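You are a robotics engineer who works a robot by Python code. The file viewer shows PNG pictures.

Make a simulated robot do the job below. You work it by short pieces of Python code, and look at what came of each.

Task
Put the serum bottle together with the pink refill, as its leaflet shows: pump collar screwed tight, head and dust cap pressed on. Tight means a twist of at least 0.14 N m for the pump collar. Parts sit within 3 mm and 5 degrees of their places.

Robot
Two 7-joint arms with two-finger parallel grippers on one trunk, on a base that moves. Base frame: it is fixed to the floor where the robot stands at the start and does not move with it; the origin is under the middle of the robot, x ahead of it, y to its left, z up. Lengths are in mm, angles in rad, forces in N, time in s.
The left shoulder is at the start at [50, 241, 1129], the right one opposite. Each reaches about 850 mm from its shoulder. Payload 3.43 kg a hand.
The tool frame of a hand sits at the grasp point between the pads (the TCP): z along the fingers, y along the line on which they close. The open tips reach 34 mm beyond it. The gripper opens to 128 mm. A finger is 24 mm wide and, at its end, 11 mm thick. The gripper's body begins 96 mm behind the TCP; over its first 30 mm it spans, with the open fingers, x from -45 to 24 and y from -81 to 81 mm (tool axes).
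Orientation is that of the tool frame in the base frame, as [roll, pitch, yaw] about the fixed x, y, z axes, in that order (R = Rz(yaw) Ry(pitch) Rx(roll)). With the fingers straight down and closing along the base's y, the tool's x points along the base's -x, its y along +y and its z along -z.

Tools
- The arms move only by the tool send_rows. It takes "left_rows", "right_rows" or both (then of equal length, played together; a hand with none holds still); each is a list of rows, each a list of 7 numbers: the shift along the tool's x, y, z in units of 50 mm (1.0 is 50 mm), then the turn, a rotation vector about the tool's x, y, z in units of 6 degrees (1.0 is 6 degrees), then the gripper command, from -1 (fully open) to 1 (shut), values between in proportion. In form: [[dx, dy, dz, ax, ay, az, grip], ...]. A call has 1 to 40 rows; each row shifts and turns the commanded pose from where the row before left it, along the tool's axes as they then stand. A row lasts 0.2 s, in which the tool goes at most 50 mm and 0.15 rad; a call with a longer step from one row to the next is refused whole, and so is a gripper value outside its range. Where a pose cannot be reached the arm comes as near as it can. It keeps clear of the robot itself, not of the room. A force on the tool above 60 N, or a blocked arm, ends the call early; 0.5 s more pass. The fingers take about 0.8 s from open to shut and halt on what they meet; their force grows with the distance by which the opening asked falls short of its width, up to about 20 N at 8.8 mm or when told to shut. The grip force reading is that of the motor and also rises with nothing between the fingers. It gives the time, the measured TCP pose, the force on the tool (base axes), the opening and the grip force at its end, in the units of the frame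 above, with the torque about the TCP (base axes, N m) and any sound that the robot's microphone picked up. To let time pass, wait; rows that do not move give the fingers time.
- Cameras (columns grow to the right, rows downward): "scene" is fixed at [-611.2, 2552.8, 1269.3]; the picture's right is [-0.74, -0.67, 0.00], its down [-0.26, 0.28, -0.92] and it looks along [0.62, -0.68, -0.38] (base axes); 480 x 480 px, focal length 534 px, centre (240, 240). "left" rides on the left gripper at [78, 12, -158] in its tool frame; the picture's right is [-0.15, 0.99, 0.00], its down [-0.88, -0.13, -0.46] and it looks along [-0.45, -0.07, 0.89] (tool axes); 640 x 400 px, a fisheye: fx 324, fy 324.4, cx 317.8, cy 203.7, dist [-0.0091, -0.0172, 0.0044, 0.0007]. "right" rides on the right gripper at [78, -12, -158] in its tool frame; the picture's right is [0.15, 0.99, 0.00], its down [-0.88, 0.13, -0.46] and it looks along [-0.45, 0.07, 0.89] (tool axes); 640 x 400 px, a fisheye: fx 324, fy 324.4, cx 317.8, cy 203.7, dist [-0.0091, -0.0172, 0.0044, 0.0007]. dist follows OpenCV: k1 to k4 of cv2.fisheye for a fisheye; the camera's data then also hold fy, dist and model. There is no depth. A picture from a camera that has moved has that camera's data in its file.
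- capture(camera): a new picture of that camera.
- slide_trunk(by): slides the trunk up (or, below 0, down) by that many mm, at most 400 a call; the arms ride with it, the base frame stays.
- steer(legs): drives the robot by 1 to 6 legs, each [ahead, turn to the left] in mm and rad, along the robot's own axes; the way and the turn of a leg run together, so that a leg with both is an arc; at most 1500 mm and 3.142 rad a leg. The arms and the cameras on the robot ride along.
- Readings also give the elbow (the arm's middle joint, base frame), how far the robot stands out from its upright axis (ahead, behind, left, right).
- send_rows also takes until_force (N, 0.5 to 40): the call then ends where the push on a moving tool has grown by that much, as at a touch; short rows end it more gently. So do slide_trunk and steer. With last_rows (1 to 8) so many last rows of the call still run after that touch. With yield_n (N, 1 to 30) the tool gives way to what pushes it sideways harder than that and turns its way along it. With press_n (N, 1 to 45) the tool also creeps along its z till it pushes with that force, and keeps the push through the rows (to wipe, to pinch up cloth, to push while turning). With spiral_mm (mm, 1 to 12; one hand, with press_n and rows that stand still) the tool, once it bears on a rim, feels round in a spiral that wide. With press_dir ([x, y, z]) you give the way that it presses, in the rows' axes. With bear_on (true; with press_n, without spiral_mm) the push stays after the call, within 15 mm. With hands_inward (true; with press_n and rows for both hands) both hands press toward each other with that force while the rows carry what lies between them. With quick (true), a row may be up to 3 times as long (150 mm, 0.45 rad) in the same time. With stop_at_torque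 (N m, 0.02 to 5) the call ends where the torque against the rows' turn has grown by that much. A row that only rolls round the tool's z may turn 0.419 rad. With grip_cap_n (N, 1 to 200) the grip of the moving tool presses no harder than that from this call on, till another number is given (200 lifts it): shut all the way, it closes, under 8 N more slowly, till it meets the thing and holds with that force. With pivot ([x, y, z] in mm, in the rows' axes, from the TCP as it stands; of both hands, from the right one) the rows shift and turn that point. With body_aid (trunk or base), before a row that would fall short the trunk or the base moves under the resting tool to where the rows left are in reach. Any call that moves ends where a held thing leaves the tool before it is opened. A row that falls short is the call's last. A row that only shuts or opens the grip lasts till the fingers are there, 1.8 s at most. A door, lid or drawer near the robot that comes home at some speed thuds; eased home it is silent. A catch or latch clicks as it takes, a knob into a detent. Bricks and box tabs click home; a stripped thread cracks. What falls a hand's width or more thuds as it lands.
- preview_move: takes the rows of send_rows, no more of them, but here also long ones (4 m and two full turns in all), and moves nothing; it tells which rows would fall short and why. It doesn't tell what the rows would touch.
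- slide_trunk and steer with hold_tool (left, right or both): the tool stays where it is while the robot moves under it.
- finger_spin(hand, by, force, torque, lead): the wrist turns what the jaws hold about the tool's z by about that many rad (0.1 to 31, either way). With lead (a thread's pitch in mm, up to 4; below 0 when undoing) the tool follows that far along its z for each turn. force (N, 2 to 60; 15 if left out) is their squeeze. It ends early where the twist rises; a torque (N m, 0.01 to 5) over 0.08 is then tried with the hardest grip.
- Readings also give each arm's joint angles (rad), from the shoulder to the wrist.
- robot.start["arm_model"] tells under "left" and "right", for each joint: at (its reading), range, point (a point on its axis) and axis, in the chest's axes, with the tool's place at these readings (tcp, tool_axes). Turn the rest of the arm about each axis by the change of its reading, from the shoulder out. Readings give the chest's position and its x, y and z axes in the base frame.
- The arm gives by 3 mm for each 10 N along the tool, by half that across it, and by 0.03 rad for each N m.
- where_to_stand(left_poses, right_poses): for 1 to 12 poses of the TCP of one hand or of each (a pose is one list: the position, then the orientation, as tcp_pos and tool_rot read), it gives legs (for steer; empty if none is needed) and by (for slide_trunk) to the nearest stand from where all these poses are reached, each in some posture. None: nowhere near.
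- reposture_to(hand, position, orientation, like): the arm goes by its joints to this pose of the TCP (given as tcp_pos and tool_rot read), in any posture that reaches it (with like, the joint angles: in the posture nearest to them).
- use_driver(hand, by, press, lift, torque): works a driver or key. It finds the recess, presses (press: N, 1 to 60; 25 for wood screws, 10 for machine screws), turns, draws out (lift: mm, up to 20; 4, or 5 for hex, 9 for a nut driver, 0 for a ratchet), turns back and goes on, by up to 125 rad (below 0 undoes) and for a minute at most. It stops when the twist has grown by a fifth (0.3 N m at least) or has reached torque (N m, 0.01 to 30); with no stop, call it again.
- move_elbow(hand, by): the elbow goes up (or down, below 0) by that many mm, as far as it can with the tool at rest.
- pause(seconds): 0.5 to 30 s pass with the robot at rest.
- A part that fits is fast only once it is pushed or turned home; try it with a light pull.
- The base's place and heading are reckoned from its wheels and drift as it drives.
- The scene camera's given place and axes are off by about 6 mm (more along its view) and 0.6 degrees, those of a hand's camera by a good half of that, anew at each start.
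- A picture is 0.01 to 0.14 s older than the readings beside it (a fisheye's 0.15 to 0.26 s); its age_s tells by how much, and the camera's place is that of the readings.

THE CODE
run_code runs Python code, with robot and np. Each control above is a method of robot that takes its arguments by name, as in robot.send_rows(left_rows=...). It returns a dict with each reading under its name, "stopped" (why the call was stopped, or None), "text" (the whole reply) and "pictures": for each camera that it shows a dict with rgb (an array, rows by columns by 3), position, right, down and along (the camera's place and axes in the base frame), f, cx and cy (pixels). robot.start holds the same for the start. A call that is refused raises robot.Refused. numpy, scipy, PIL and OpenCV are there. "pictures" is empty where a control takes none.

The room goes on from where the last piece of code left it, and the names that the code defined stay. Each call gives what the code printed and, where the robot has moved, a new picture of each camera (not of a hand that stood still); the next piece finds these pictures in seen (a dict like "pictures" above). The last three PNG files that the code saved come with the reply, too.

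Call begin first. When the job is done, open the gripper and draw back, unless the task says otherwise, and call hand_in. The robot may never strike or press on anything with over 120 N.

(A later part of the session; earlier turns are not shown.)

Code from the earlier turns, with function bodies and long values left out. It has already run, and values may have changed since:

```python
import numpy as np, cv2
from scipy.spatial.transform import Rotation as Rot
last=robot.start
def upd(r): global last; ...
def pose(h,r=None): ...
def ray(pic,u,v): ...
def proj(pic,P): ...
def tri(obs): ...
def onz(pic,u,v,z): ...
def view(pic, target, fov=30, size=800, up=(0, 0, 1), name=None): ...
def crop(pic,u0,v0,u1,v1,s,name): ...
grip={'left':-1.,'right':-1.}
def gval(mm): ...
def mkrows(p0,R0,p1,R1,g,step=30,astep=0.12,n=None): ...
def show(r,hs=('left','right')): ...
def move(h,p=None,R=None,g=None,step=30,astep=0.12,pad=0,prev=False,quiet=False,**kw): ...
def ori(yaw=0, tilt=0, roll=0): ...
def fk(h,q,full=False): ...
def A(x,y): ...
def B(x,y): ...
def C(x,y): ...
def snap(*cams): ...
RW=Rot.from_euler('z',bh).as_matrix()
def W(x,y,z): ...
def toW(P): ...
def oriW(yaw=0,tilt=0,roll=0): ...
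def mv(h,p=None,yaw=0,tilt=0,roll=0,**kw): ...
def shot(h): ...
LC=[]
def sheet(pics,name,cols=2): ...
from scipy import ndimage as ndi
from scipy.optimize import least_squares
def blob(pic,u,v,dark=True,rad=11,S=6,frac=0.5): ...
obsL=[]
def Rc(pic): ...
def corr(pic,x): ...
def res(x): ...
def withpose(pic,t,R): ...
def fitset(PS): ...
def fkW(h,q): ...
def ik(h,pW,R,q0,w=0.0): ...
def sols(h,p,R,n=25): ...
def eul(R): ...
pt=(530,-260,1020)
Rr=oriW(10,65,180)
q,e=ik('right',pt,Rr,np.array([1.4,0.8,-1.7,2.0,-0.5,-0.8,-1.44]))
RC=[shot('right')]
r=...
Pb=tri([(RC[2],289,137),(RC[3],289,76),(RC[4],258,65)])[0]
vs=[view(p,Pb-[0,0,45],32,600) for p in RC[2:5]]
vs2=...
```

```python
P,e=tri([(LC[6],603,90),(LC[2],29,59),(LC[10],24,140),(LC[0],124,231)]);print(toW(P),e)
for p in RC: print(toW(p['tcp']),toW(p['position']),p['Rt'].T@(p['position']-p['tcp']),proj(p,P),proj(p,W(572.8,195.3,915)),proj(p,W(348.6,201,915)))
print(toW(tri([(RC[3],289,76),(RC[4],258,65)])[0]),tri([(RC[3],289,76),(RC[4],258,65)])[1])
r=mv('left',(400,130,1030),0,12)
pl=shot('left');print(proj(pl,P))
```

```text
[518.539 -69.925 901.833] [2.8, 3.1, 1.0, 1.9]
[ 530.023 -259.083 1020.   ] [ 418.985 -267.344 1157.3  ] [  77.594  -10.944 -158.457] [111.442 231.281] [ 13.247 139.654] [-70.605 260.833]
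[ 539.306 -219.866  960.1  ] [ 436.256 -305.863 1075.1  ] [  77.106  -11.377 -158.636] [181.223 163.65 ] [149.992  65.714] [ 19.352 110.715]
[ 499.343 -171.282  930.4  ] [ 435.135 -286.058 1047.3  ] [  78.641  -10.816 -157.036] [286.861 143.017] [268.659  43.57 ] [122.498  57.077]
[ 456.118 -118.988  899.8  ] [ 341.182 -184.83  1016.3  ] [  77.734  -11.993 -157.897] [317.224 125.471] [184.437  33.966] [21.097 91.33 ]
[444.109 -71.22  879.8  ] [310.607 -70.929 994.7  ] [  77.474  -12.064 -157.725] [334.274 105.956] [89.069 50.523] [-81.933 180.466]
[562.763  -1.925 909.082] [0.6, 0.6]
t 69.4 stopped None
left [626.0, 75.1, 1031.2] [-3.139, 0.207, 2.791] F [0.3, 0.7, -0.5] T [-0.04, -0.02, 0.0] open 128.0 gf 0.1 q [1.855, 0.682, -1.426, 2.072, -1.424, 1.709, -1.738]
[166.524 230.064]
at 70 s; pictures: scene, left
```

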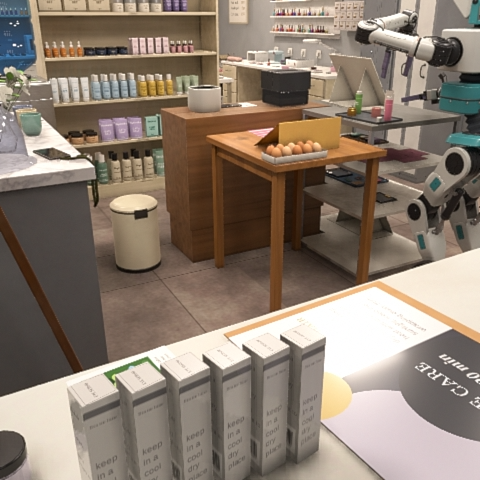

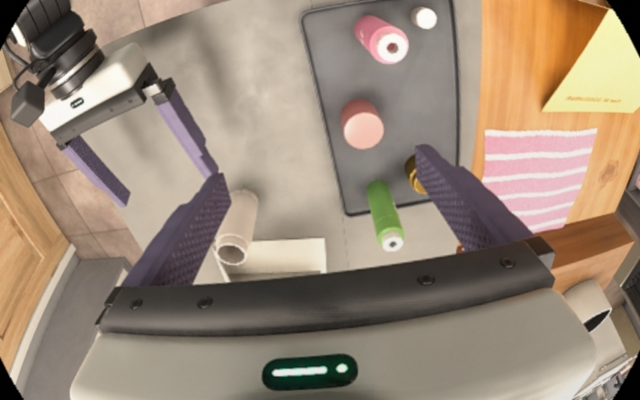

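```python
LC.append(pl)
def zoomsheet(items,name,rad=20,S=8,cols=5):
    ims=[]
    for pic,(u,v),lab in items:
        M=np.array([[S,0,rad*S-u*S],[0,S,rad*S-v*S]],float)
        im=cv2.warpAffine(pic['rgb'],M,(2*rad*S,2*rad*S),flags=cv2.INTER_CUBIC)
        c=rad*S;cv2.drawMarker(im,(c,c),(0,255,255),cv2.MARKER_CROSS,14,1);cv2.putText(im,lab,(4,16),0,0.5,(255,0,0),1)
        ims.append({'rgb':im})
    sheet(ims,name,cols)
PT={'pink':W(348.6,201,915),'green':W(572.8,195.3,915),'head':W(337.2,263.2,823),'stem':W(544,258,857),'cap':W(456,178,848),'bot':W(562.8,-2,907)}
items=[]
for i in range(0,5):
    for n in ['pink','green','stem']:
        uv=proj(RC[i],PT[n])
        if 3<uv[0]<637 and 3<uv[1]<300: items.append((RC[i],uv,f'{n} {i} {uv.round(1)}'))
zoomsheet(items,'a.png',rad=16,S=10)
items=[]
for i in range(13):
    uv=proj(LC[i],PT['stem'])
    if 3<uv[0]<637 and 3<uv[1]<260: items.append((LC[i],uv,f'stem {i} {uv.round(1)}'))
zoomsheet(items,'b.png',rad=16,S=10)
```

```text
at 70 s; pictures: a.png, b.png
```

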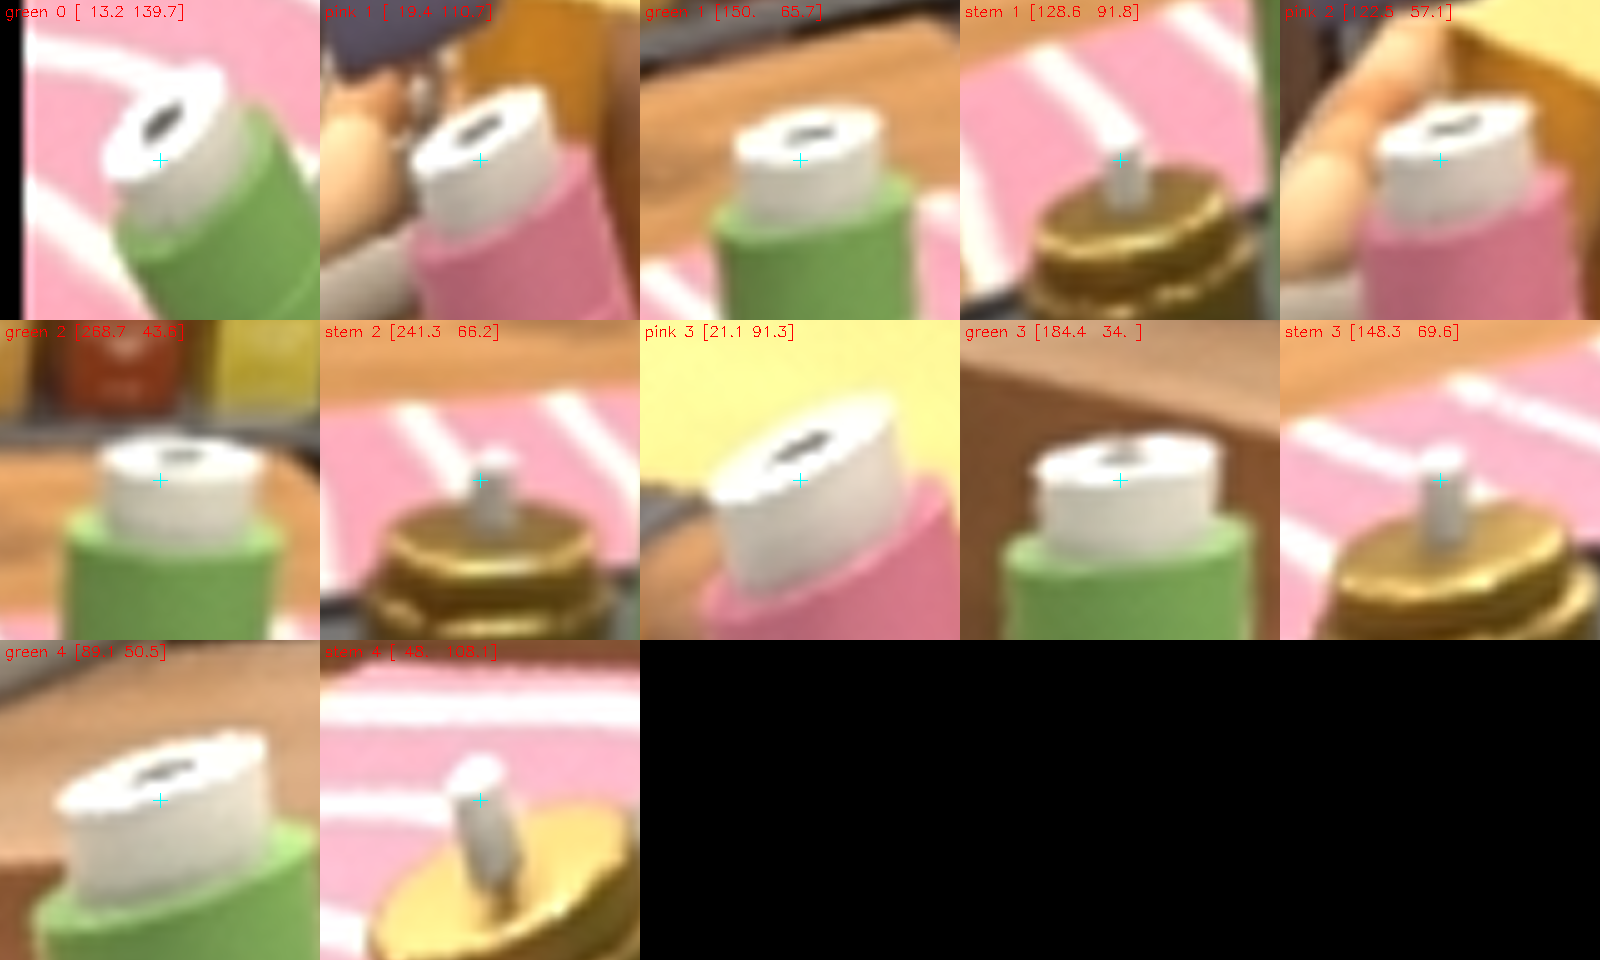

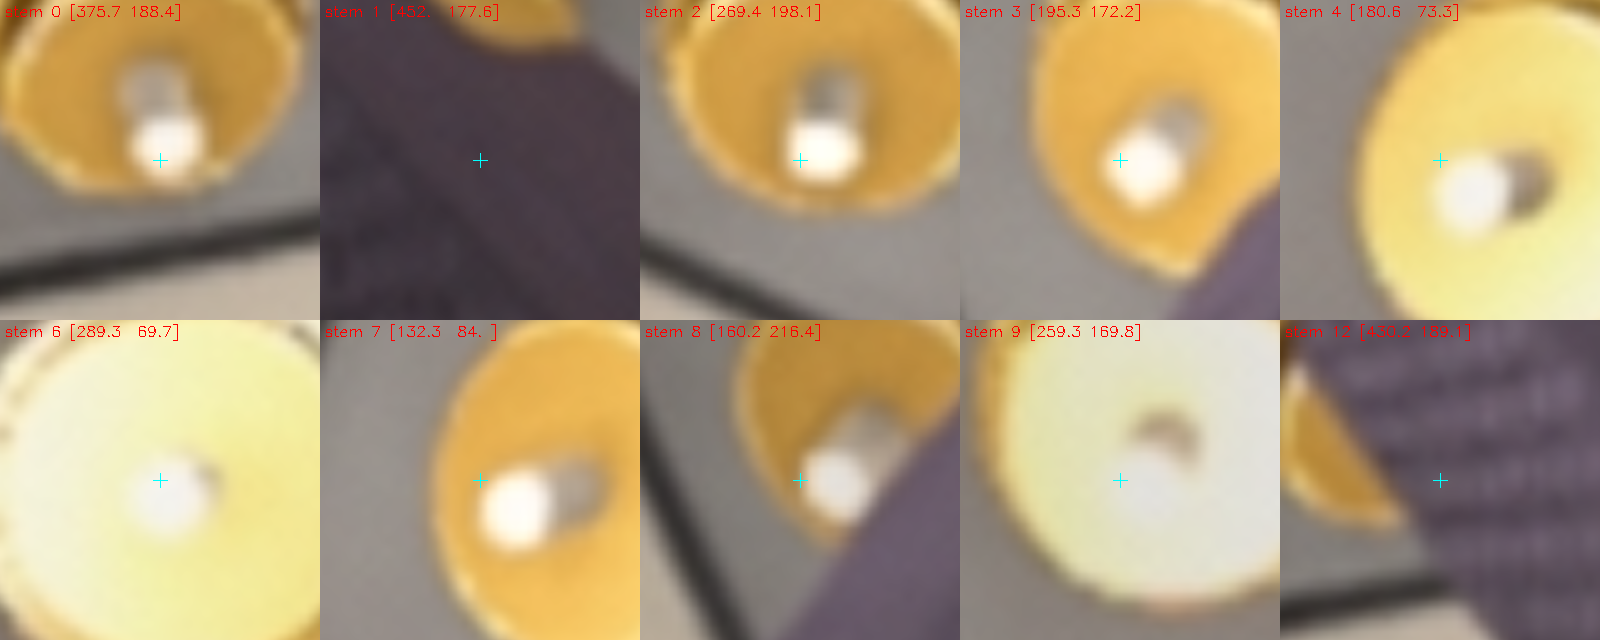

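```python
OBS=[(n,LC[i],u,v) for n,i,u,v in obsL if not(n=='green' and i==4)]
for n,i,d in [('green',0,(.2,-3.8)),('pink',1,(-.1,-3.2)),('green',1,(.9,-2.7)),('stem',1,(.3,-2.2)),('pink',2,(1.5,-3.4)),('green',2,(2.1,-2.4)),('stem',2,(1.2,-2.2)),('pink',3,(.2,-3.3)),('green',3,(.6,-2.3)),('stem',3,(.2,-2.1)),('green',4,(.3,-2.8)),('stem',4,(-.4,-2.5))]:
    OBS.append((n,RC[i],*(proj(RC[i],PT[n])+d)))
for i,d in [(0,(.7,-1.4)),(2,(2.3,-.9)),(3,(2.2,.7)),(4,(3.1,3.5)),(6,(.9,1.6)),(7,(3.6,2.9)),(8,(3.6,.4))]:
    OBS.append(('stem',LC[i],*(proj(LC[i],PT['stem'])+d)))
for n,(u,v) in dict(pink=(392,47),green=(393,243),head=(426,17)).items():
    b=blob(LC[12],u,v,dark=n!='head',rad=16 if n=='head' else 10);OBS.append((n,LC[12],b[0],b[1]))
MP={};MR={}
for h,L in (('left',LC),('right',RC)):
    MP[h]=np.mean([p['Rt'].T@(p['position']-p['tcp']) for p in L],0);MR[h]=Rot.from_matrix([p['Rt'].T@Rc(p) for p in L]).mean().as_matrix()
MP['left']=(MP['left']+MP['right']*[1,-1,1])/2;MP['right']=MP['left']*[1,-1,1];print(MP)
def fused(p):
    h=p['hand'];R2=Rc(p)@MR[h].T;R=Rot.from_matrix([R2,p['Rt']]).mean().as_matrix()
    t=(p['tcp']+p['position']-R@MP[h])/2
    return t,R
CAL={'left':np.zeros(6),'right':np.zeros(6)}
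def camof(p,t,R,x):
    h=p['hand'];q=dict(p);q['position']=t+R@(MP[h]+x[:3]);M=R@Rot.from_rotvec(x[3:6]).as_matrix()@MR[h]
    q['right'],q['down'],q['along']=M.T;q['tcp']=t;q['Rt']=R;return q
def BA(OBS,PT):
    names=sorted({o[0] for o in OBS});pics=[]
    for o in OBS:
        if not any(o[1] is p for p in pics): pics.append(o[1])
    F=[fused(p) for p in pics];idx=[[k for k,p in enumerate(pics) if p is o[1]][0] for o in OBS];n=len(names)
    def res(x):
        cal={'left':x[:6],'right':x[6:12]};X=x[12:12+3*n].reshape(-1,3);D=x[12+3*n:].reshape(-1,6)
        cs=[camof(p,F[k][0]+D[k,:3],F[k][1]@Rot.from_rotvec(D[k,3:]).as_matrix(),cal[p['hand']]) for k,p in enumerate(pics)]
        e=[(proj(cs[k],X[names.index(o[0])])-o[2:4])/0.25 for o,k in zip(OBS,idx)]
        return np.r_[np.ravel(e),x[:3]/2.5,x[3:6]/0.005,x[6:9]/2.5,x[9:12]/0.005,(D[:,:3]/0.45).ravel(),(D[:,3:]/0.0008).ravel()]
    x0=np.r_[CAL['left'],CAL['right'],np.ravel([PT[k] for k in names]),np.zeros(6*len(pics))]
    s=least_squares(res,x0,x_scale='jac');sd=np.sqrt(np.diag(np.linalg.inv(s.jac.T@s.jac)))
    print('px rms',np.sqrt(np.mean(s.fun[:2*len(OBS)]**2))*.25,'pose rms',np.sqrt(np.mean(s.x[12+3*n:].reshape(-1,6)**2,0)))
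    for h,o in (('left',0),('right',6)): CAL[h]=s.x[o:o+6].copy();print(h,s.x[o:o+3],np.degrees(s.x[o+3:o+6]),'sd',sd[o:o+3],np.degrees(sd[o+3:o+6]))
    for k,nm in enumerate(names): PT[nm]=s.x[12+3*k:15+3*k];print(nm,toW(PT[nm]),sd[12+3*k:15+3*k])
BA(OBS,PT)
def cal(p): return camof(p,*fused(p),CAL[p['hand']])
```

```text
{'left': array([  77.611,   11.398, -158.45 ]), 'right': array([  77.611,  -11.398, -158.45 ])}
px rms 0.07626392036095525 pose rms [0.235 0.394 0.17  0.    0.    0.   ]
left [ 0.814 -1.544 -6.034] [-0.172  0.215  0.177] sd [0.408 0.358 1.281] [0.054 0.071 0.116]
right [-1.702 -0.193  0.6  ] [ 0.162 -0.125 -0.367] sd [1.515 1.134 0.867] [0.131 0.116 0.115]
green [572.958 195.921 914.789] [0.4   0.354 1.324]
head [336.625 262.797 823.446] [0.247 0.249 1.451]
pink [348.328 200.55  914.737] [0.182 0.199 1.295]
stem [543.592 258.932 856.117] [0.375 0.344 1.386]
at 70 s; pictures: none, as the robot has not moved
```

```python
def ortho(pic,c,z0,z1,hw=30,S=8,lab='',grid=True):
    # picture on the upright plane through axis c (base), facing the camera; S px per mm
    c=np.array(c,float);a=c-pic['position'];a[2]=0;a/=np.linalg.norm(a);rt=np.cross(a,[0,0,1])
    xs=(np.arange(2*hw*S)-hw*S)/S;zs=z1-np.arange(int((z1-z0)*S))/S
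    X,Z=np.meshgrid(xs,zs);Pp=np.array([c[0],c[1],0])+X[...,None]*rt+Z[...,None]*np.array([0,0,1.])
    uv=proj(pic,Pp).astype(np.float32);im=cv2.remap(pic['rgb'],uv[...,0],uv[...,1],cv2.INTER_CUBIC)
    if grid:
        for z in range(int(np.ceil(z0/10)*10),int(z1),10):
            y=int((z1-z)*S);cv2.line(im,(0,y),(25,y),(0,255,255),1);cv2.putText(im,str(z),(27,y+4),0,0.4,(0,255,255),1)
        for x in range(-hw+hw%10,hw+1,10): cv2.line(im,((x+hw)*S,0),((x+hw)*S,14),(0,255,255),1)
        for y in range(0,im.shape[0],12): cv2.line(im,(hw*S,y),(hw*S,y+2),(0,255,255),1)
    cv2.putText(im,lab,(4,30),0,0.5,(255,0,0),1)
    def draw(cc,rad,col=(0,255,0),R=np.eye(3)):
        t=np.linspace(0,2*np.pi,48,endpoint=False);Q=np.array(cc)+rad*(np.stack([np.cos(t),np.sin(t),0*t],1)@R.T)
        d=Q-pic['position'];s=((c-pic['position'])@a)/(d@a);Q=pic['position']+d*s[:,None]
        for p in Q: cv2.circle(im,(int(round(((p-c)@rt+hw)*S)),int(round((z1-p[2])*S))),1,col,-1)
    return {'rgb':im,'draw':draw,'rt':rt}
R3,R4,R2,L12=cal(RC[3]),cal(RC[4]),cal(RC[2]),cal(LC[12])
Pb,e=tri([(R3,289,76),(R4,258,65),(L12,232,253)]);print(toW(Pb),e)
Pc,e=tri([(cal(LC[9]),335.5,77.5),(cal(LC[5]),341,54),(cal(LC[4]),304,55.5),(R3,118,111),(R4,40.5,165)]);print(toW(Pc),e)
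sheet([ortho(R4,Pb,785,925),ortho(R3,PT['pink'],785,925),ortho(R4,PT['stem'],785,925),ortho(R4,Pc,785,925)],'a.png',4)
```

```text
[564.585  -0.466 905.906] [0.5, 0.6, 0.4]
[456.25  177.907 844.657] [0.6, 1.3, 1.3, 1.7, 1.0]
at 70 s; pictures: a.png
```

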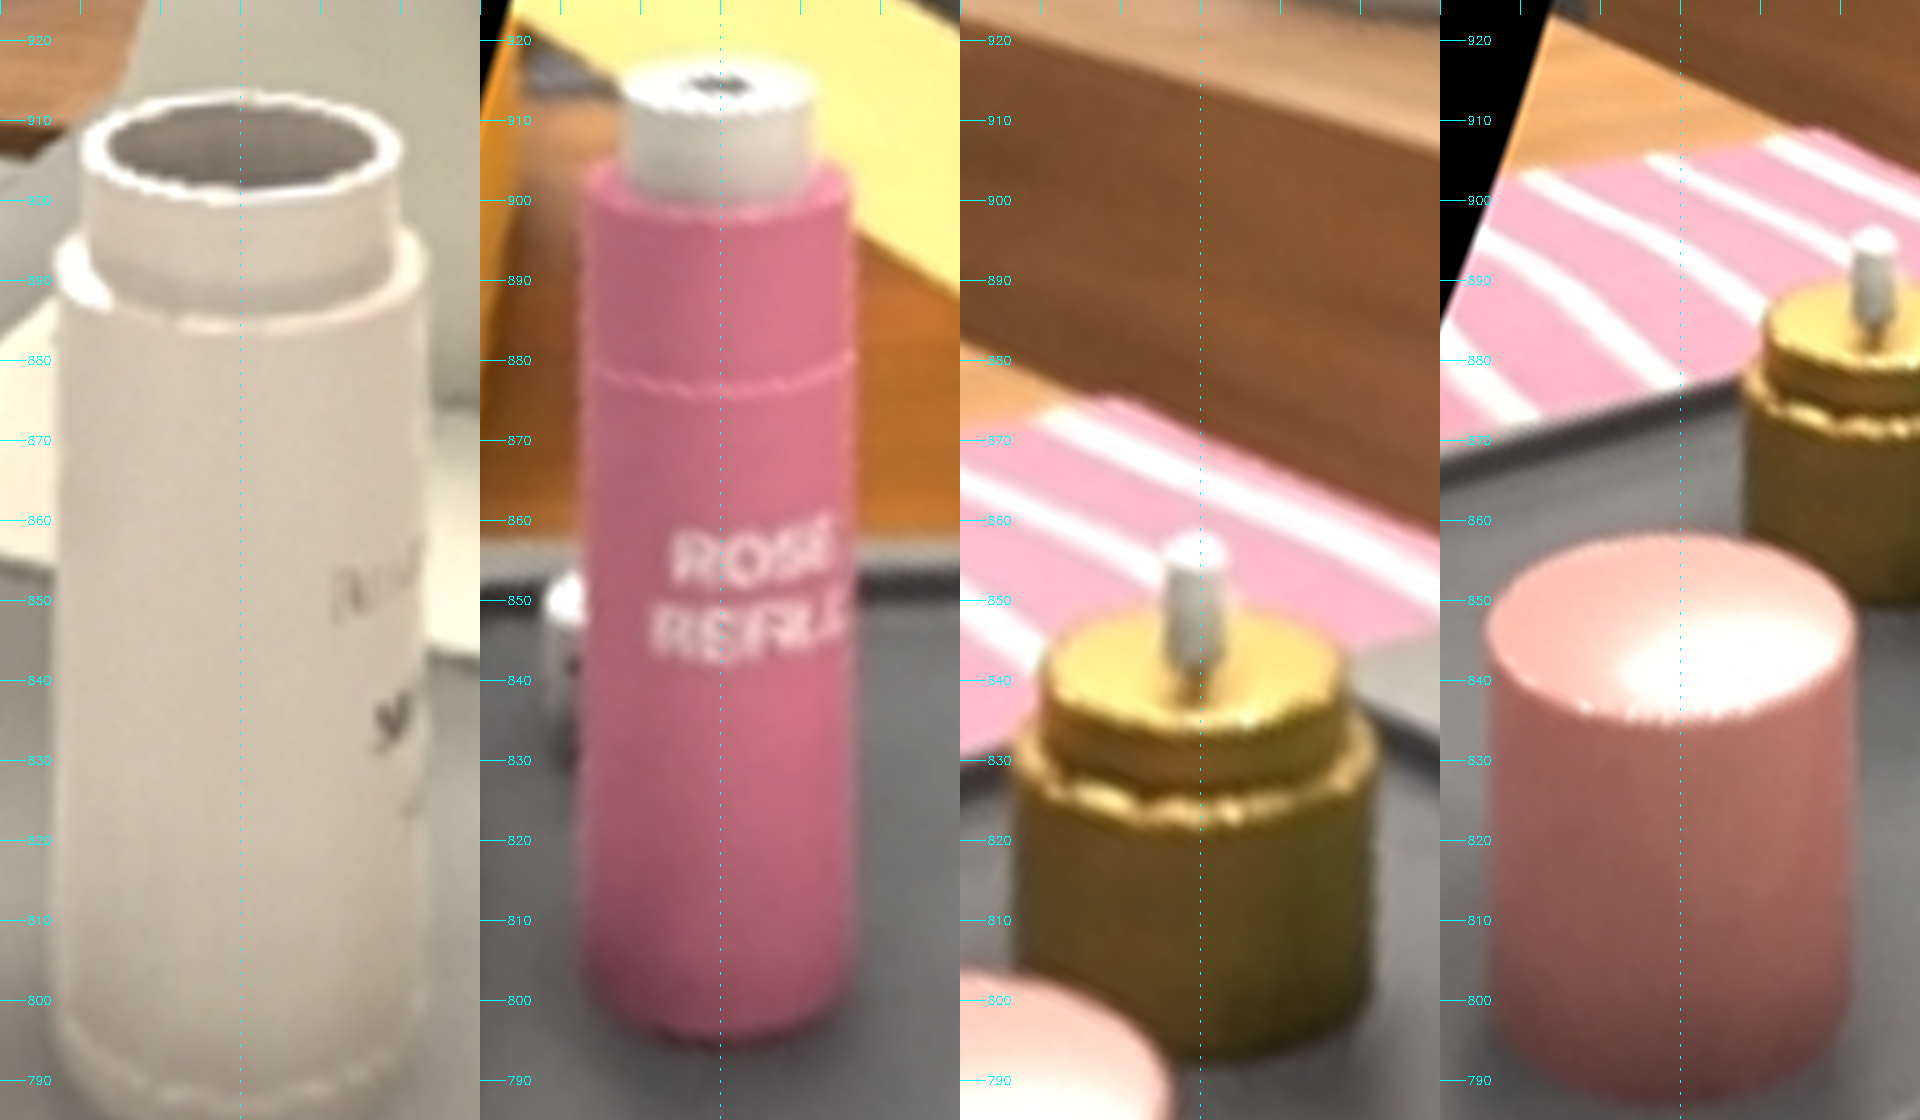

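```python
PT['cap']=Pc;PT['bot']=Pb
def chain(h,lst):
    q=np.array(last[h+'_joint angles'])
    for p,y,t,ro in lst:
        q,e=ik(h,p,oriW(y,t,ro),q);pts=fk(h,q,True)[2]+[0,0,1129];print(p,y,q,round(e,1),'elbow',pts[3].round(),'wrist',pts[5].round())
chain('right',[((480,-31,865),20,75,180),((564,0,850),20,75,180),((500,0,860),20,75,180),((450,0,850),25,75,180),((430,0,850),35,75,180)])
print(last['right_joint angles'])
chain('left',[((450,0,1050),0,0,0),((450,0,930),0,0,0),((450,0,930),-55,0,0),((450,0,930),120,0,0),((450,0,930),200,0,0)])
```

```text
(480, -31, 865) 20 [ 0.148  0.407 -0.861  2.155 -0.473 -0.887 -2.297] 0.0 elbow [ 106. -350.  843.] wrist [ 266. -109.  926.]
(564, 0, 850) 20 [ 0.349  0.265 -0.855  1.825 -0.397 -0.779 -2.296] 0.0 elbow [ 166. -308.  849.] wrist [350. -78. 911.]
(500, 0, 860) 20 [ 0.211  0.301 -0.89   2.037 -0.492 -0.886 -2.303] 0.0 elbow [ 125. -318.  838.] wrist [286. -78. 921.]
(450, 0, 850) 25 [ 0.109  0.401 -0.93   2.151 -0.522 -0.83  -2.292] 0.0 elbow [  94. -347.  840.] wrist [243. -96. 911.]
(430, 0, 850) 35 [ 0.162  0.566 -0.966  2.204 -0.361 -0.693 -2.309] 0.0 elbow [ 105. -393.  864.] wrist [ 243. -131.  911.]
[-0.037, 0.293, -0.857, 2.271, -0.801, -1.105, -2.251]
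(450, 0, 1050) 0 [ 1.848  0.168 -1.436  1.398 -1.327  1.79  -1.866] 0.0 elbow [ 346.  273. 1216.] wrist [ 450.   -0. 1286.]
(450, 0, 930) 0 [ 1.659  0.208 -1.565  1.526 -1.486  1.598 -1.822] 0.0 elbow [ 356.  286. 1156.] wrist [ 450.   -0. 1166.]
(450, 0, 930) -55 [ 1.644  0.207 -1.547  1.526 -1.501  1.613 -2.78 ] 0.0 elbow [ 357.  286. 1152.] wrist [ 450.   -0. 1166.]
(450, 0, 930) 120 [ 1.788  0.198 -1.728  1.526 -1.352  1.469  0.253] 0.0 elbow [ 351.  283. 1192.] wrist [ 450.    0. 1166.]
(450, 0, 930) 200 [ 1.883  0.177 -1.849  1.526 -1.248  1.374  1.623] 0.0 elbow [ 345.  277. 1219.] wrist [ 450.    0. 1166.]
at 70 s; pictures: none, as the robot has not moved
```

```python
def show(r,hs=('left','right')):
    ex=[l for l in r['text'].split('\n') if not any(l.startswith(k) for k in ('clock','left_','right_','trunk','robot x','stands','chest','left joints','right joints'))]
    print('t',r['clock'],'stopped',r['stopped'],ex)
    for h in hs:
        if h+'_tcp_pos' in r:
            p,R=pose(h,r);print(h,toW(p).round(1),'z',(RW.T@R[:,2]).round(3),'F',(RW.T@r[h+'_force']).round(1),'T',(RW.T@r[h+'_torque']).round(2),'open',r[h+'_opening'],'gf',r[h+'_grip_force'],'q',r[h+'_joint angles'])
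r=mv('right',(475,-33,868),20,75,180,step=10,astep=0.04)
r=mv('right',(510,-20,858),20,75,180,step=10,astep=0.04,g=gval(90),pad=2)
p=shot('right');RC.append(p);c=cal(p)
print('bottle in tool',c['Rt'].T@(W(564.6,-0.5,850)-c['tcp']))
o=ortho(c,Pb,785,925,hw=40)
for z,rad in ((906,19.75),(906,17.3),(892,23),(799,23)): o['draw']([Pb[0],Pb[1],z],rad)
sheet([o],'a.png',1)
```

```text
t 71.8 stopped None []
right [475.4 -32.8 868.4] z [ 0.908  0.328 -0.26 ] F [-1.3  0.1  0.2] T [ 0.01  0.05 -0.03] open 128.1 gf 0.0 q [0.131, 0.401, -0.86, 2.176, -0.485, -0.901, -2.307]
t 73.1 stopped None []
right [510.4 -19.8 857.6] z [ 0.907  0.33  -0.261] F [0.1 0.  0.4] T [0.02 0.02 0.01] open 90.1 gf 0.0 q [0.213, 0.349, -0.86, 2.04, -0.456, -0.855, -2.295]
bottle in tool [ 6.947  0.713 57.638]
at 74 s; pictures: scene, right, a.png
```

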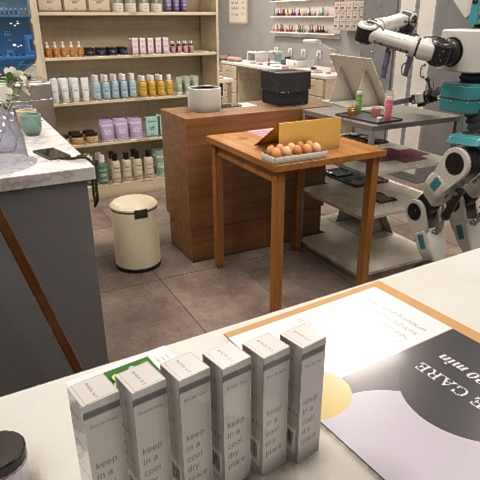

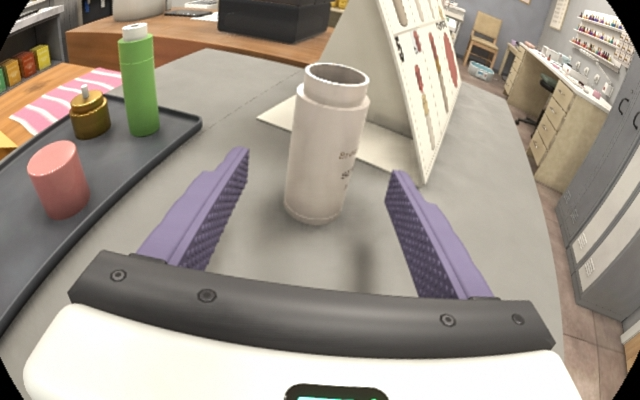

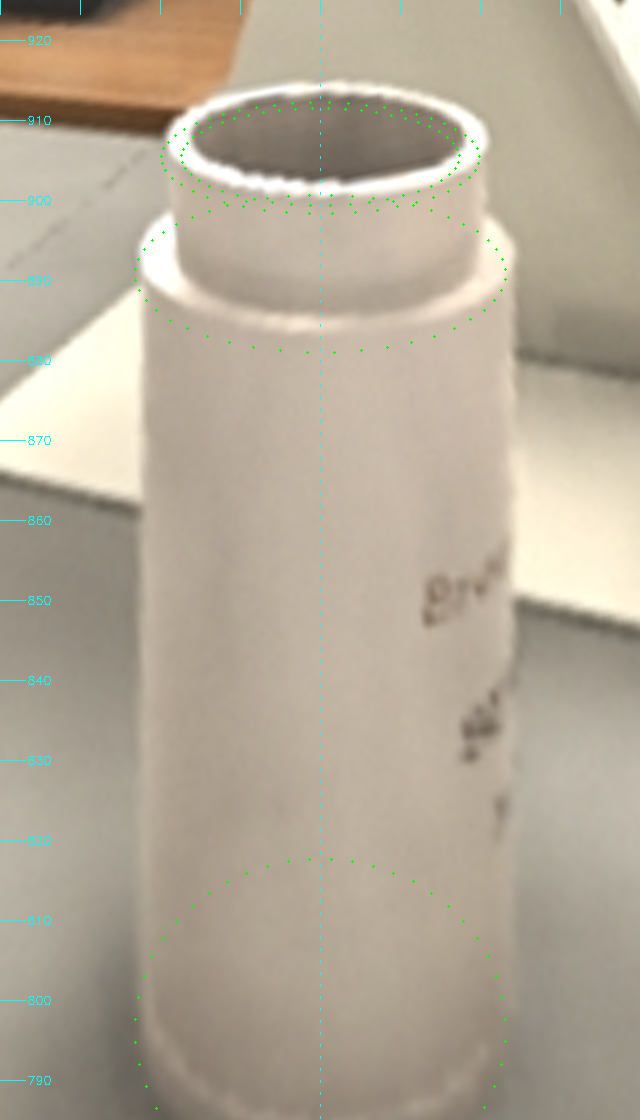

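```python
def grp(h,mm=None,n=4,**kw):
    g=1. if mm is None else gval(mm);grip[h]=g
    r=upd(robot.send_rows(**{h+'_rows':[[0,0,0,0,0,0,g]]*n},**kw));show(r,(h,));return r
r=mv('right',(561,-2.5,850),20,75,180,step=6,astep=0.04,until_force=5)
if not r['stopped']:
    grp('right',56,n=2)
    RC.append(shot('right'))
    grp('right',None,n=3,grip_cap_n=8)
    grp('right',None,n=3,grip_cap_n=200)
    RC.append(shot('right'))
```

```text
t 76.2 stopped None []
right [561.    0.1 850.8] z [ 0.906  0.335 -0.259] F [-0.2  0.2 -0.5] T [-0.    0.03 -0.01] open 90.1 gf 0.1 q [0.342, 0.271, -0.857, 1.843, -0.394, -0.784, -2.302]
t 77.4 stopped None []
right [561.2  -1.6 850.4] z [ 0.906  0.335 -0.259] F [-0.7 -0.7  0.5] T [-0.01 -0.03  0.  ] open 55.7 gf 0.0 q [0.34, 0.272, -0.855, 1.847, -0.393, -0.785, -2.302]
t 79.5 stopped None []
right [561.3  -1.6 850.5] z [ 0.905  0.337 -0.259] F [ 0.3  0.2 -0.1] T [ 0.02  0.01 -0.03] open 45.1 gf 7.8 q [0.34, 0.272, -0.855, 1.847, -0.393, -0.785, -2.302]
t 80.2 stopped None []
right [561.3  -1.6 850.5] z [ 0.905  0.337 -0.259] F [-0.2  0.  -0.2] T [0.04 0.03 0.03] open 45.1 gf 19.7 q [0.34, 0.272, -0.855, 1.847, -0.393, -0.785, -2.302]
at 81 s; pictures: scene, right
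```

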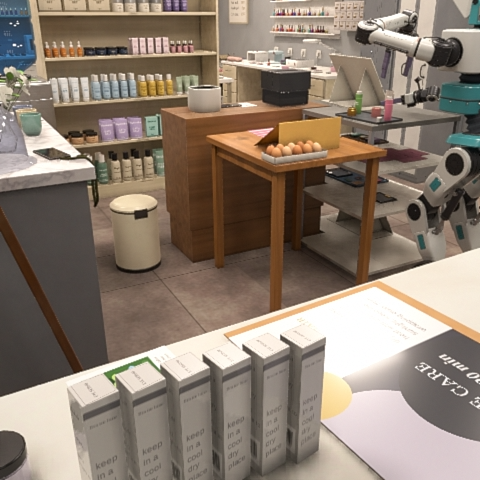

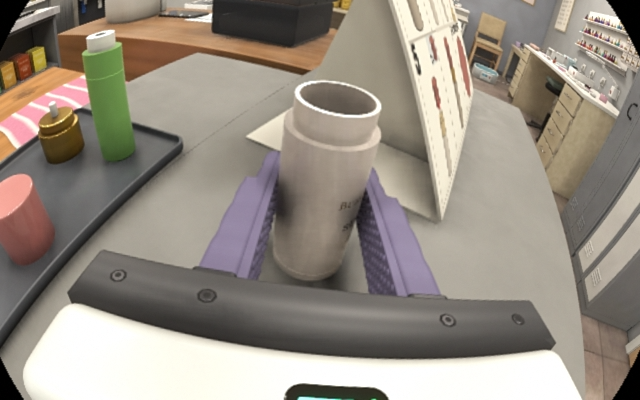

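```python
def rel(h,d=(0,0,0),rot=None,g=None,step=10,astep=0.05,pad=0,quiet=False,n=None,**kw):
    # shift in work-frame axes, optional rotation vector in work-frame axes (deg)
    p0,R0=pose(h);R1=R0 if rot is None else Rot.from_rotvec(RW@np.radians(rot)).as_matrix()@R0
    gg=grip[h] if g is None else g;grip[h]=gg
    rows=mkrows(p0,R0,p0+RW@np.array(d,float),R1,gg,step,astep,n)+[[0,0,0,0,0,0,gg]]*pad
    r=upd(robot.send_rows(**{h+'_rows':rows},**kw))
    if not quiet: show(r,(h,))
    return r
r=rel('right',(0,0,15),step=5,pad=3)
r=mv('right',(445,-5,862),28,75,180,step=12,astep=0.04)
r=rel('right',(0,0,-16),step=1.5,until_force=2.5)
r=upd(robot.pause(seconds=0.6));show(r,('right',))
```

```text
t 82.0 stopped None []
right [561.3  -0.5 863.8] z [ 0.905  0.338 -0.26 ] F [-0.7 -0.1 -1. ] T [-0.03 -0.    0.01] open 44.6 gf 19.5 q [0.365, 0.278, -0.859, 1.876, -0.36, -0.826, -2.321]
t 84.6 stopped None []
right [445.8  -6.4 863.5] z [ 0.856  0.449 -0.257] F [ 0.1  0.1 -1.8] T [-0.01  0.01 -0.01] open 44.6 gf 19.3 q [0.12, 0.452, -0.923, 2.213, -0.443, -0.826, -2.339]
t 87.3 stopped stopped in row 11 (right hand): the force on the tool changed by as much as was asked; the commanded pose now lies on the row's line, as far along as the tool got ["stopped in row 11 (right hand): the force on the tool changed by as much as was asked; the commanded pose now lies on the row's line, as far along as the tool got"]
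right [445.8  -5.7 849.6] z [ 0.855  0.451 -0.257] F [-0.3 -0.6 -0.2] T [ 0.02  0.02 -0.03] open 44.6 gf 19.8 q [0.105, 0.452, -0.922, 2.178, -0.473, -0.785, -2.314]
t 87.9 stopped None []
right [445.8  -5.7 849.6] z [ 0.855  0.451 -0.257] F [ 0.  -0.1 -0.2] T [ 0.   -0.04 -0.04] open 44.6 gf 19.5 q [0.105, 0.452, -0.922, 2.178, -0.473, -0.785, -2.314]
at 88 s; pictures: scene, right
```

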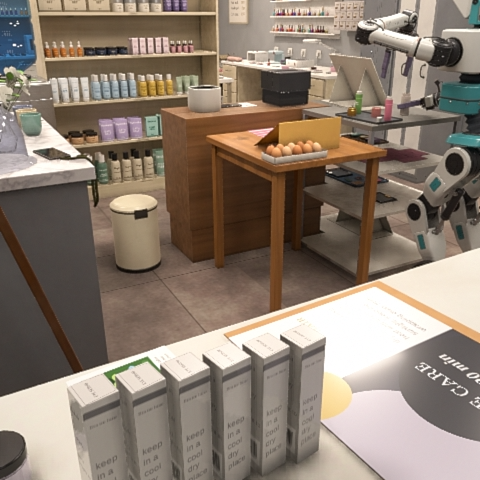

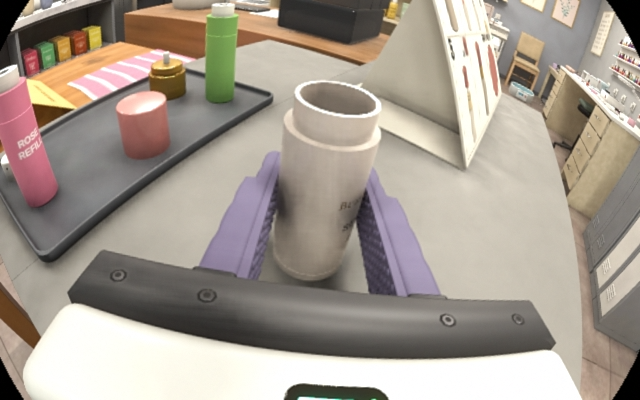

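```python
grp('right',56,n=3)
RC.append(shot('right'));iA=len(RC)-1
r=rel('right',(0,0,12),step=4)
RC.append(shot('right'))
grp('right',None,n=3,grip_cap_n=8)
grp('right',None,n=3,grip_cap_n=200)
RC.append(shot('right'))
r=mv('left',(440,60,1060),-20,0,step=15,astep=0.06)
LC.append(shot('left'))
```

```text
t 89.1 stopped None []
right [445.8  -5.7 849.6] z [ 0.856  0.449 -0.257] F [-0.4  0.1  0.1] T [0.01 0.03 0.03] open 55.9 gf 0.1 q [0.105, 0.452, -0.922, 2.178, -0.473, -0.785, -2.314]
t 90.5 stopped None []
right [445.6  -5.2 862.3] z [ 0.854  0.452 -0.257] F [0.5 0.6 0.2] T [ 0.01  0.   -0.02] open 55.9 gf 0.0 q [0.127, 0.454, -0.925, 2.208, -0.44, -0.824, -2.334]
t 92.8 stopped None []
right [445.4  -5.1 862.1] z [ 0.857  0.448 -0.257] F [ 0.3 -0.1 -0.1] T [-0.02 -0.02  0.01] open 45.1 gf 8.3 q [0.127, 0.454, -0.925, 2.208, -0.442, -0.824, -2.334]
t 93.5 stopped None []
right [445.4  -5.1 862.1] z [ 0.857  0.448 -0.257] F [-0.8  0.1  0.1] T [ 0.01  0.05 -0.03] open 44.9 gf 19.4 q [0.127, 0.454, -0.925, 2.208, -0.442, -0.824, -2.334]
t 96.6 stopped None []
left [ 439.6   60.4 1059.8] z [ 0.003  0.    -1.   ] F [0.3 1.  0. ] T [-0.04  0.01  0.01] open 128.0 gf 0.0 q [1.883, 0.37, -1.45, 1.587, -1.271, 1.792, -2.218]
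at 97 s; pictures: scene, right, left
```

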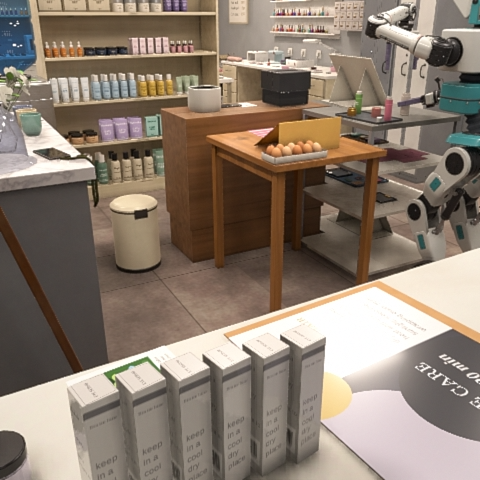

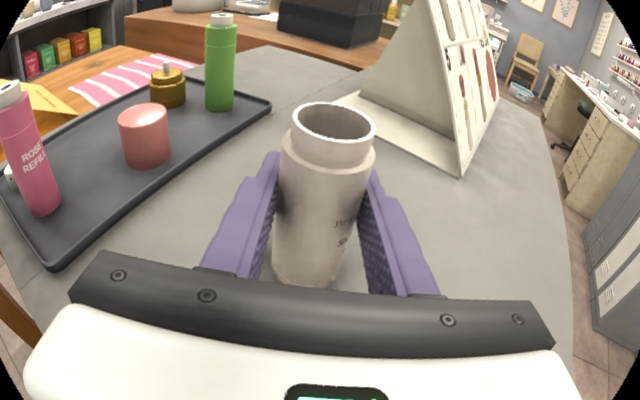

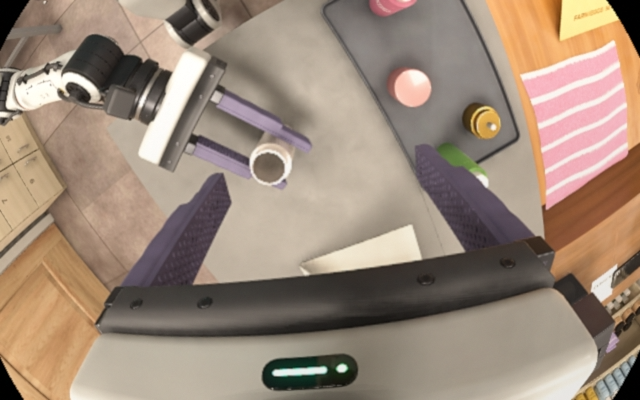

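```python
r=mv('left',(449,-3,1010),-20,0,step=15,astep=0.06,g=gval(70))
NB=[]
for p,y in [((449,-3,965),-50),((449,-3,965),30),((449,-3,965),120),((449,-3,965),200)]:
    r=mv('left',p,y,0,step=10,astep=0.1)
    if r['stopped']:break
    NB.append(shot('left'))
NBR=shot('right')
sheet(NB,'a.png')
```

```text
t 98.8 stopped None []
left [ 447.8   -3.3 1009. ] z [-0.001  0.003 -1.   ] F [-0.7 -0.2  0. ] T [ 0.   -0.01 -0.02] open 70.1 gf 0.1 q [1.824, 0.188, -1.525, 1.475, -1.333, 1.688, -2.182]
t 100.5 stopped None []
left [449.4  -2.5 965.2] z [-0.005 -0.001 -1.   ] F [ 0.  -0.6  0. ] T [ 0.02 -0.02  0.  ] open 70.1 gf 0.0 q [1.724, 0.202, -1.538, 1.513, -1.421, 1.644, -2.704]
t 104.2 stopped None []
left [449.6  -2.7 965.7] z [-0.003  0.003 -1.   ] F [ 0.7 -0.2  0. ] T [-0.01  0.02 -0.03] open 70.1 gf 0.0 q [1.78, 0.199, -1.607, 1.513, -1.365, 1.59, -1.306]
t 108.3 stopped None []
left [449.4  -2.6 964.3] z [ 0.005 -0.007 -1.   ] F [-0.7 -0.1  0. ] T [ 0.03 -0.02  0.01] open 70.1 gf 0.0 q [1.862, 0.201, -1.709, 1.524, -1.285, 1.503, 0.253]
t 111.9 stopped None []
left [449.7  -2.6 964.7] z [-0.003 -0.    -1.   ] F [-0.1 -0.5 -0.1] T [0.   0.02 0.03] open 70.1 gf 0.1 q [1.963, 0.173, -1.838, 1.51, -1.166, 1.415, 1.604]
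at 113 s; pictures: scene, left, a.png
```

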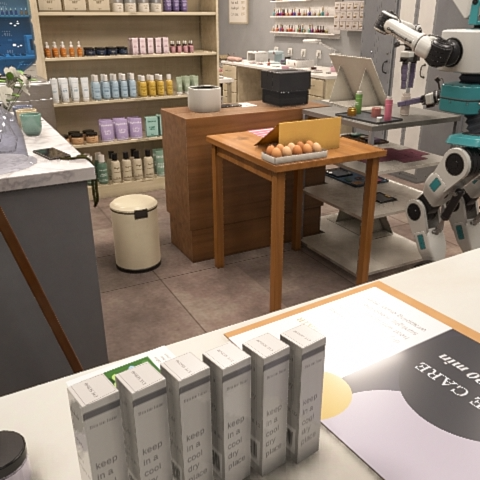

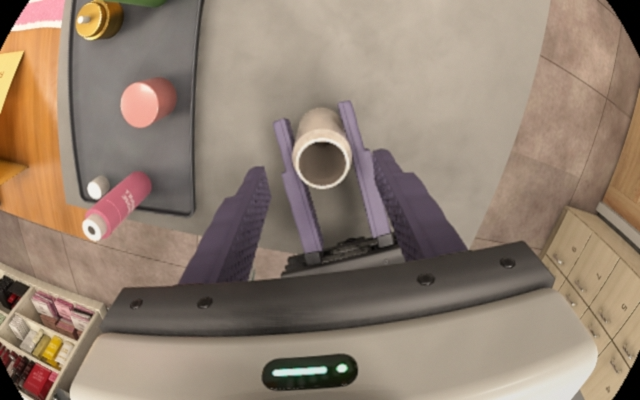

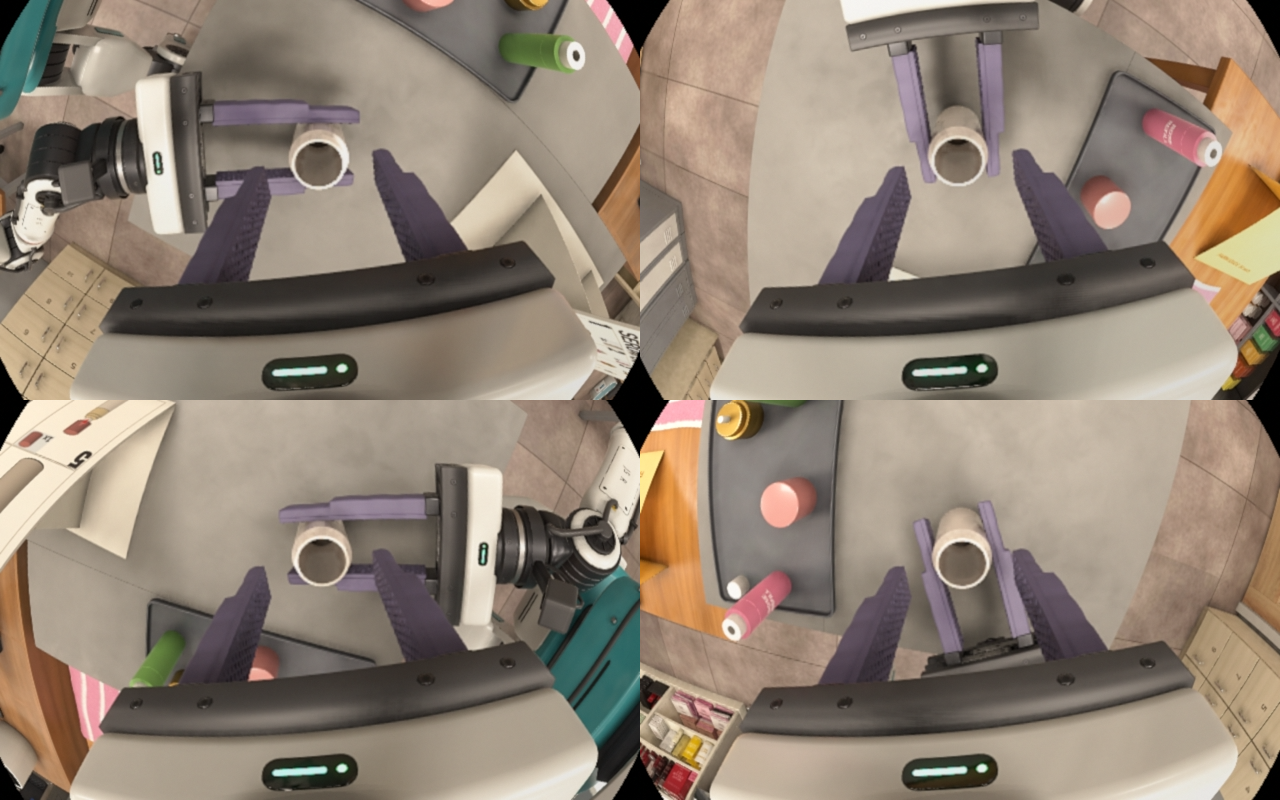

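```python
def fitcirc(pic,c,rad,sign=1,ch=None,rng=2.5,fixr=False,arcs=None,normal=None,it=3,verbose=True,img=None):
    # fit a level circle at height c[2]; sign=+1: brighter outside. returns centre, radius
    g=img if img is not None else (pic['rgb'].astype(np.float32).mean(2) if ch is None else pic['rgb'].astype(np.float32)@np.array(ch,np.float32))
    c=np.array(c,float);t=np.radians(np.arange(0,360,4))
    if arcs is not None:
        a0=np.arctan2(*(pic['position']-c)[[1,0]]);t=np.concatenate([a0+np.radians(np.arange(a,b,3)) for a,b in arcs])
    E=np.stack([np.cos(t),np.sin(t),0*t],1)
    for k in range(it):
        ds=np.arange(-rng,rng+.01,0.05);Q=c+(rad+ds)[None,:,None]*E[:,None,:]
        uv=proj(pic,Q);prof=ndi.map_coordinates(g,[uv[...,1],uv[...,0]],order=3)
        gr=sign*ndi.gaussian_filter1d(prof,3,axis=1,order=1);j=gr.argmax(1);w=gr.max(1);d=ds[j]
        ok=(j>2)&(j<len(ds)-3)&(w>0.25*np.median(w))
        A_=np.c_[E[ok,:2],np.ones(ok.sum())]
        f=(lambda x:A_[:,:2]@x[:2]-d[ok]) if fixr else (lambda x:A_@x-d[ok])
        s=least_squares(f,np.zeros(3),loss='cauchy',f_scale=0.25);c[:2]+=s.x[:2];rad+=0 if fixr else s.x[2]
        rng=max(1.2,rng*0.6)
    if verbose: print('circle',toW(c).round(2),'dia',round(2*rad,2),'mad',np.median(np.abs(s.fun)).round(2),'n',ok.sum())
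    return c,rad
OBS2=[]
for p,uv in zip(NB+[NBR],[(319,164),(317.5,160),(322,161),(322.5,164),(333,122)]):
    c=cal(p);c0=onz(c,*uv,906.5);cc,rr=fitcirc(c,c0,17.3);OBS2.append(('neck',p,*proj(c,cc)))
    if p['hand']=='left': print('   in tool',c['Rt'].T@(cc-c['tcp']))
PT['neck']=cc
for p in (NB[0],NB[1],NB[3],NBR,RC[iA],RC[5],RC[7]):
    for n in ('pink','green'):
        uv=proj(cal(p),PT[n])
        if 8<uv[0]<632 and 8<uv[1]<235:
            b=blob(p,*uv,rad=9);print(p['hand'],n,uv,np.array(b))
            if np.hypot(b[0]-uv[0],b[1]-uv[1])<2.5 and b[2]<13: OBS2.append((n,p,b[0],b[1]))
BA(OBS+OBS2,PT)
```

```text
circle [449.06  -4.39 906.5 ] dia 34.39 mad 0.1 n 90
   in tool [-1.758 -1.497 58.588]
circle [449.71  -4.29 906.5 ] dia 34.37 mad 0.1 n 90
   in tool [ 0.83  -1.364 58.335]
circle [448.87  -4.35 906.5 ] dia 34.46 mad 0.1 n 90
   in tool [ 0.245  1.434 58.337]
circle [448.18  -4.36 906.5 ] dia 34.46 mad 0.1 n 90
   in tool [-1.789  1.244 58.671]
circle [451.42  -2.78 906.5 ] dia 35.4 mad 0.14 n 90
left green [574.681  54.907] [575.713  55.329   8.452]
left pink [573.53  152.773] [572.993 153.41    7.676]
left pink [ 90.568 230.283] [ 90.907 229.846   7.037]
right green [221.36  14.94] [222.219  14.816   2.558]
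right green [133.643  26.38 ] [134.014  25.441   3.279]
right green [100.068  34.395] [99.735 33.815  4.129]
px rms 0.08273909538793936 pose rms [0.245 0.373 0.197 0.    0.    0.   ]
left [ 1.061 -1.434 -6.178] [-0.134  0.176  0.136] sd [0.34  0.277 1.183] [0.046 0.068 0.069]
right [-2.297  0.551  0.613] [ 0.247 -0.027 -0.369] sd [1.242 0.54  0.668] [0.084 0.085 0.077]
green [573.178 195.958 914.966] [0.272 0.24  1.193]
head [336.646 262.746 823.478] [0.219 0.226 1.307]
neck [448.677  -4.217 907.613] [0.226 0.228 1.245]
pink [348.36  200.489 914.621] [0.168 0.167 1.166]
stem [543.715 259.008 856.285] [0.295 0.259 1.226]
at 113 s; pictures: none, as the robot has not moved
```

```python
r=mv('left',(440,20,1010),160,0,step=15,astep=0.1)
r=mv('left',(348.4,200.5,1000),120,0,step=20,astep=0.1,g=gval(60))
r=mv('left',(348.4,200.5,958),120,0,step=8)
p=shot('left');c=cal(p);b=blob(p,*proj(c,PT['pink']));print(b,proj(c,PT['pink']))
Pp=onz(c,b[0],b[1],PT['pink'][2]);print(toW(Pp),c['Rt'].T@(Pp-c['tcp']),toW(c['tcp']))
OBS2.append(('pink',p,b[0],b[1]))
```

```text
t 114.6 stopped None []
left [ 438.6   19.7 1010.6] z [ 0.002 -0.003 -1.   ] F [-0.4 -0.1 -0.2] T [ 0.01 -0.04  0.  ] open 70.1 gf 0.1 q [1.988, 0.267, -1.728, 1.576, -1.171, 1.529, 0.923]
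t 117.2 stopped None []
left [ 349.7  200.9 1001.6] z [ 0.001 -0.001 -1.   ] F [ 0.9 -0.5 -0.3] T [-0.01 -0.    0.  ] open 60.0 gf 0.0 q [2.002, 0.939, -1.667, 2.175, -1.218, 1.634, 0.187]
t 118.7 stopped None []
left [347.8 200.5 956.5] z [-0.001  0.001 -1.   ] F [-0.1  0.2 -0.4] T [0. 0. 0.] open 60.0 gf 0.1 q [1.911, 0.951, -1.717, 2.227, -1.333, 1.559, 0.211]
(np.float64(320.65771086046675), np.float64(168.91794353408525), np.float64(12.89159138171352)) [319.466 170.223]
[347.958 199.307 914.621] [ 0.805  0.593 41.585] [348.095 200.277 956.206]
at 119 s; pictures: scene, left
```

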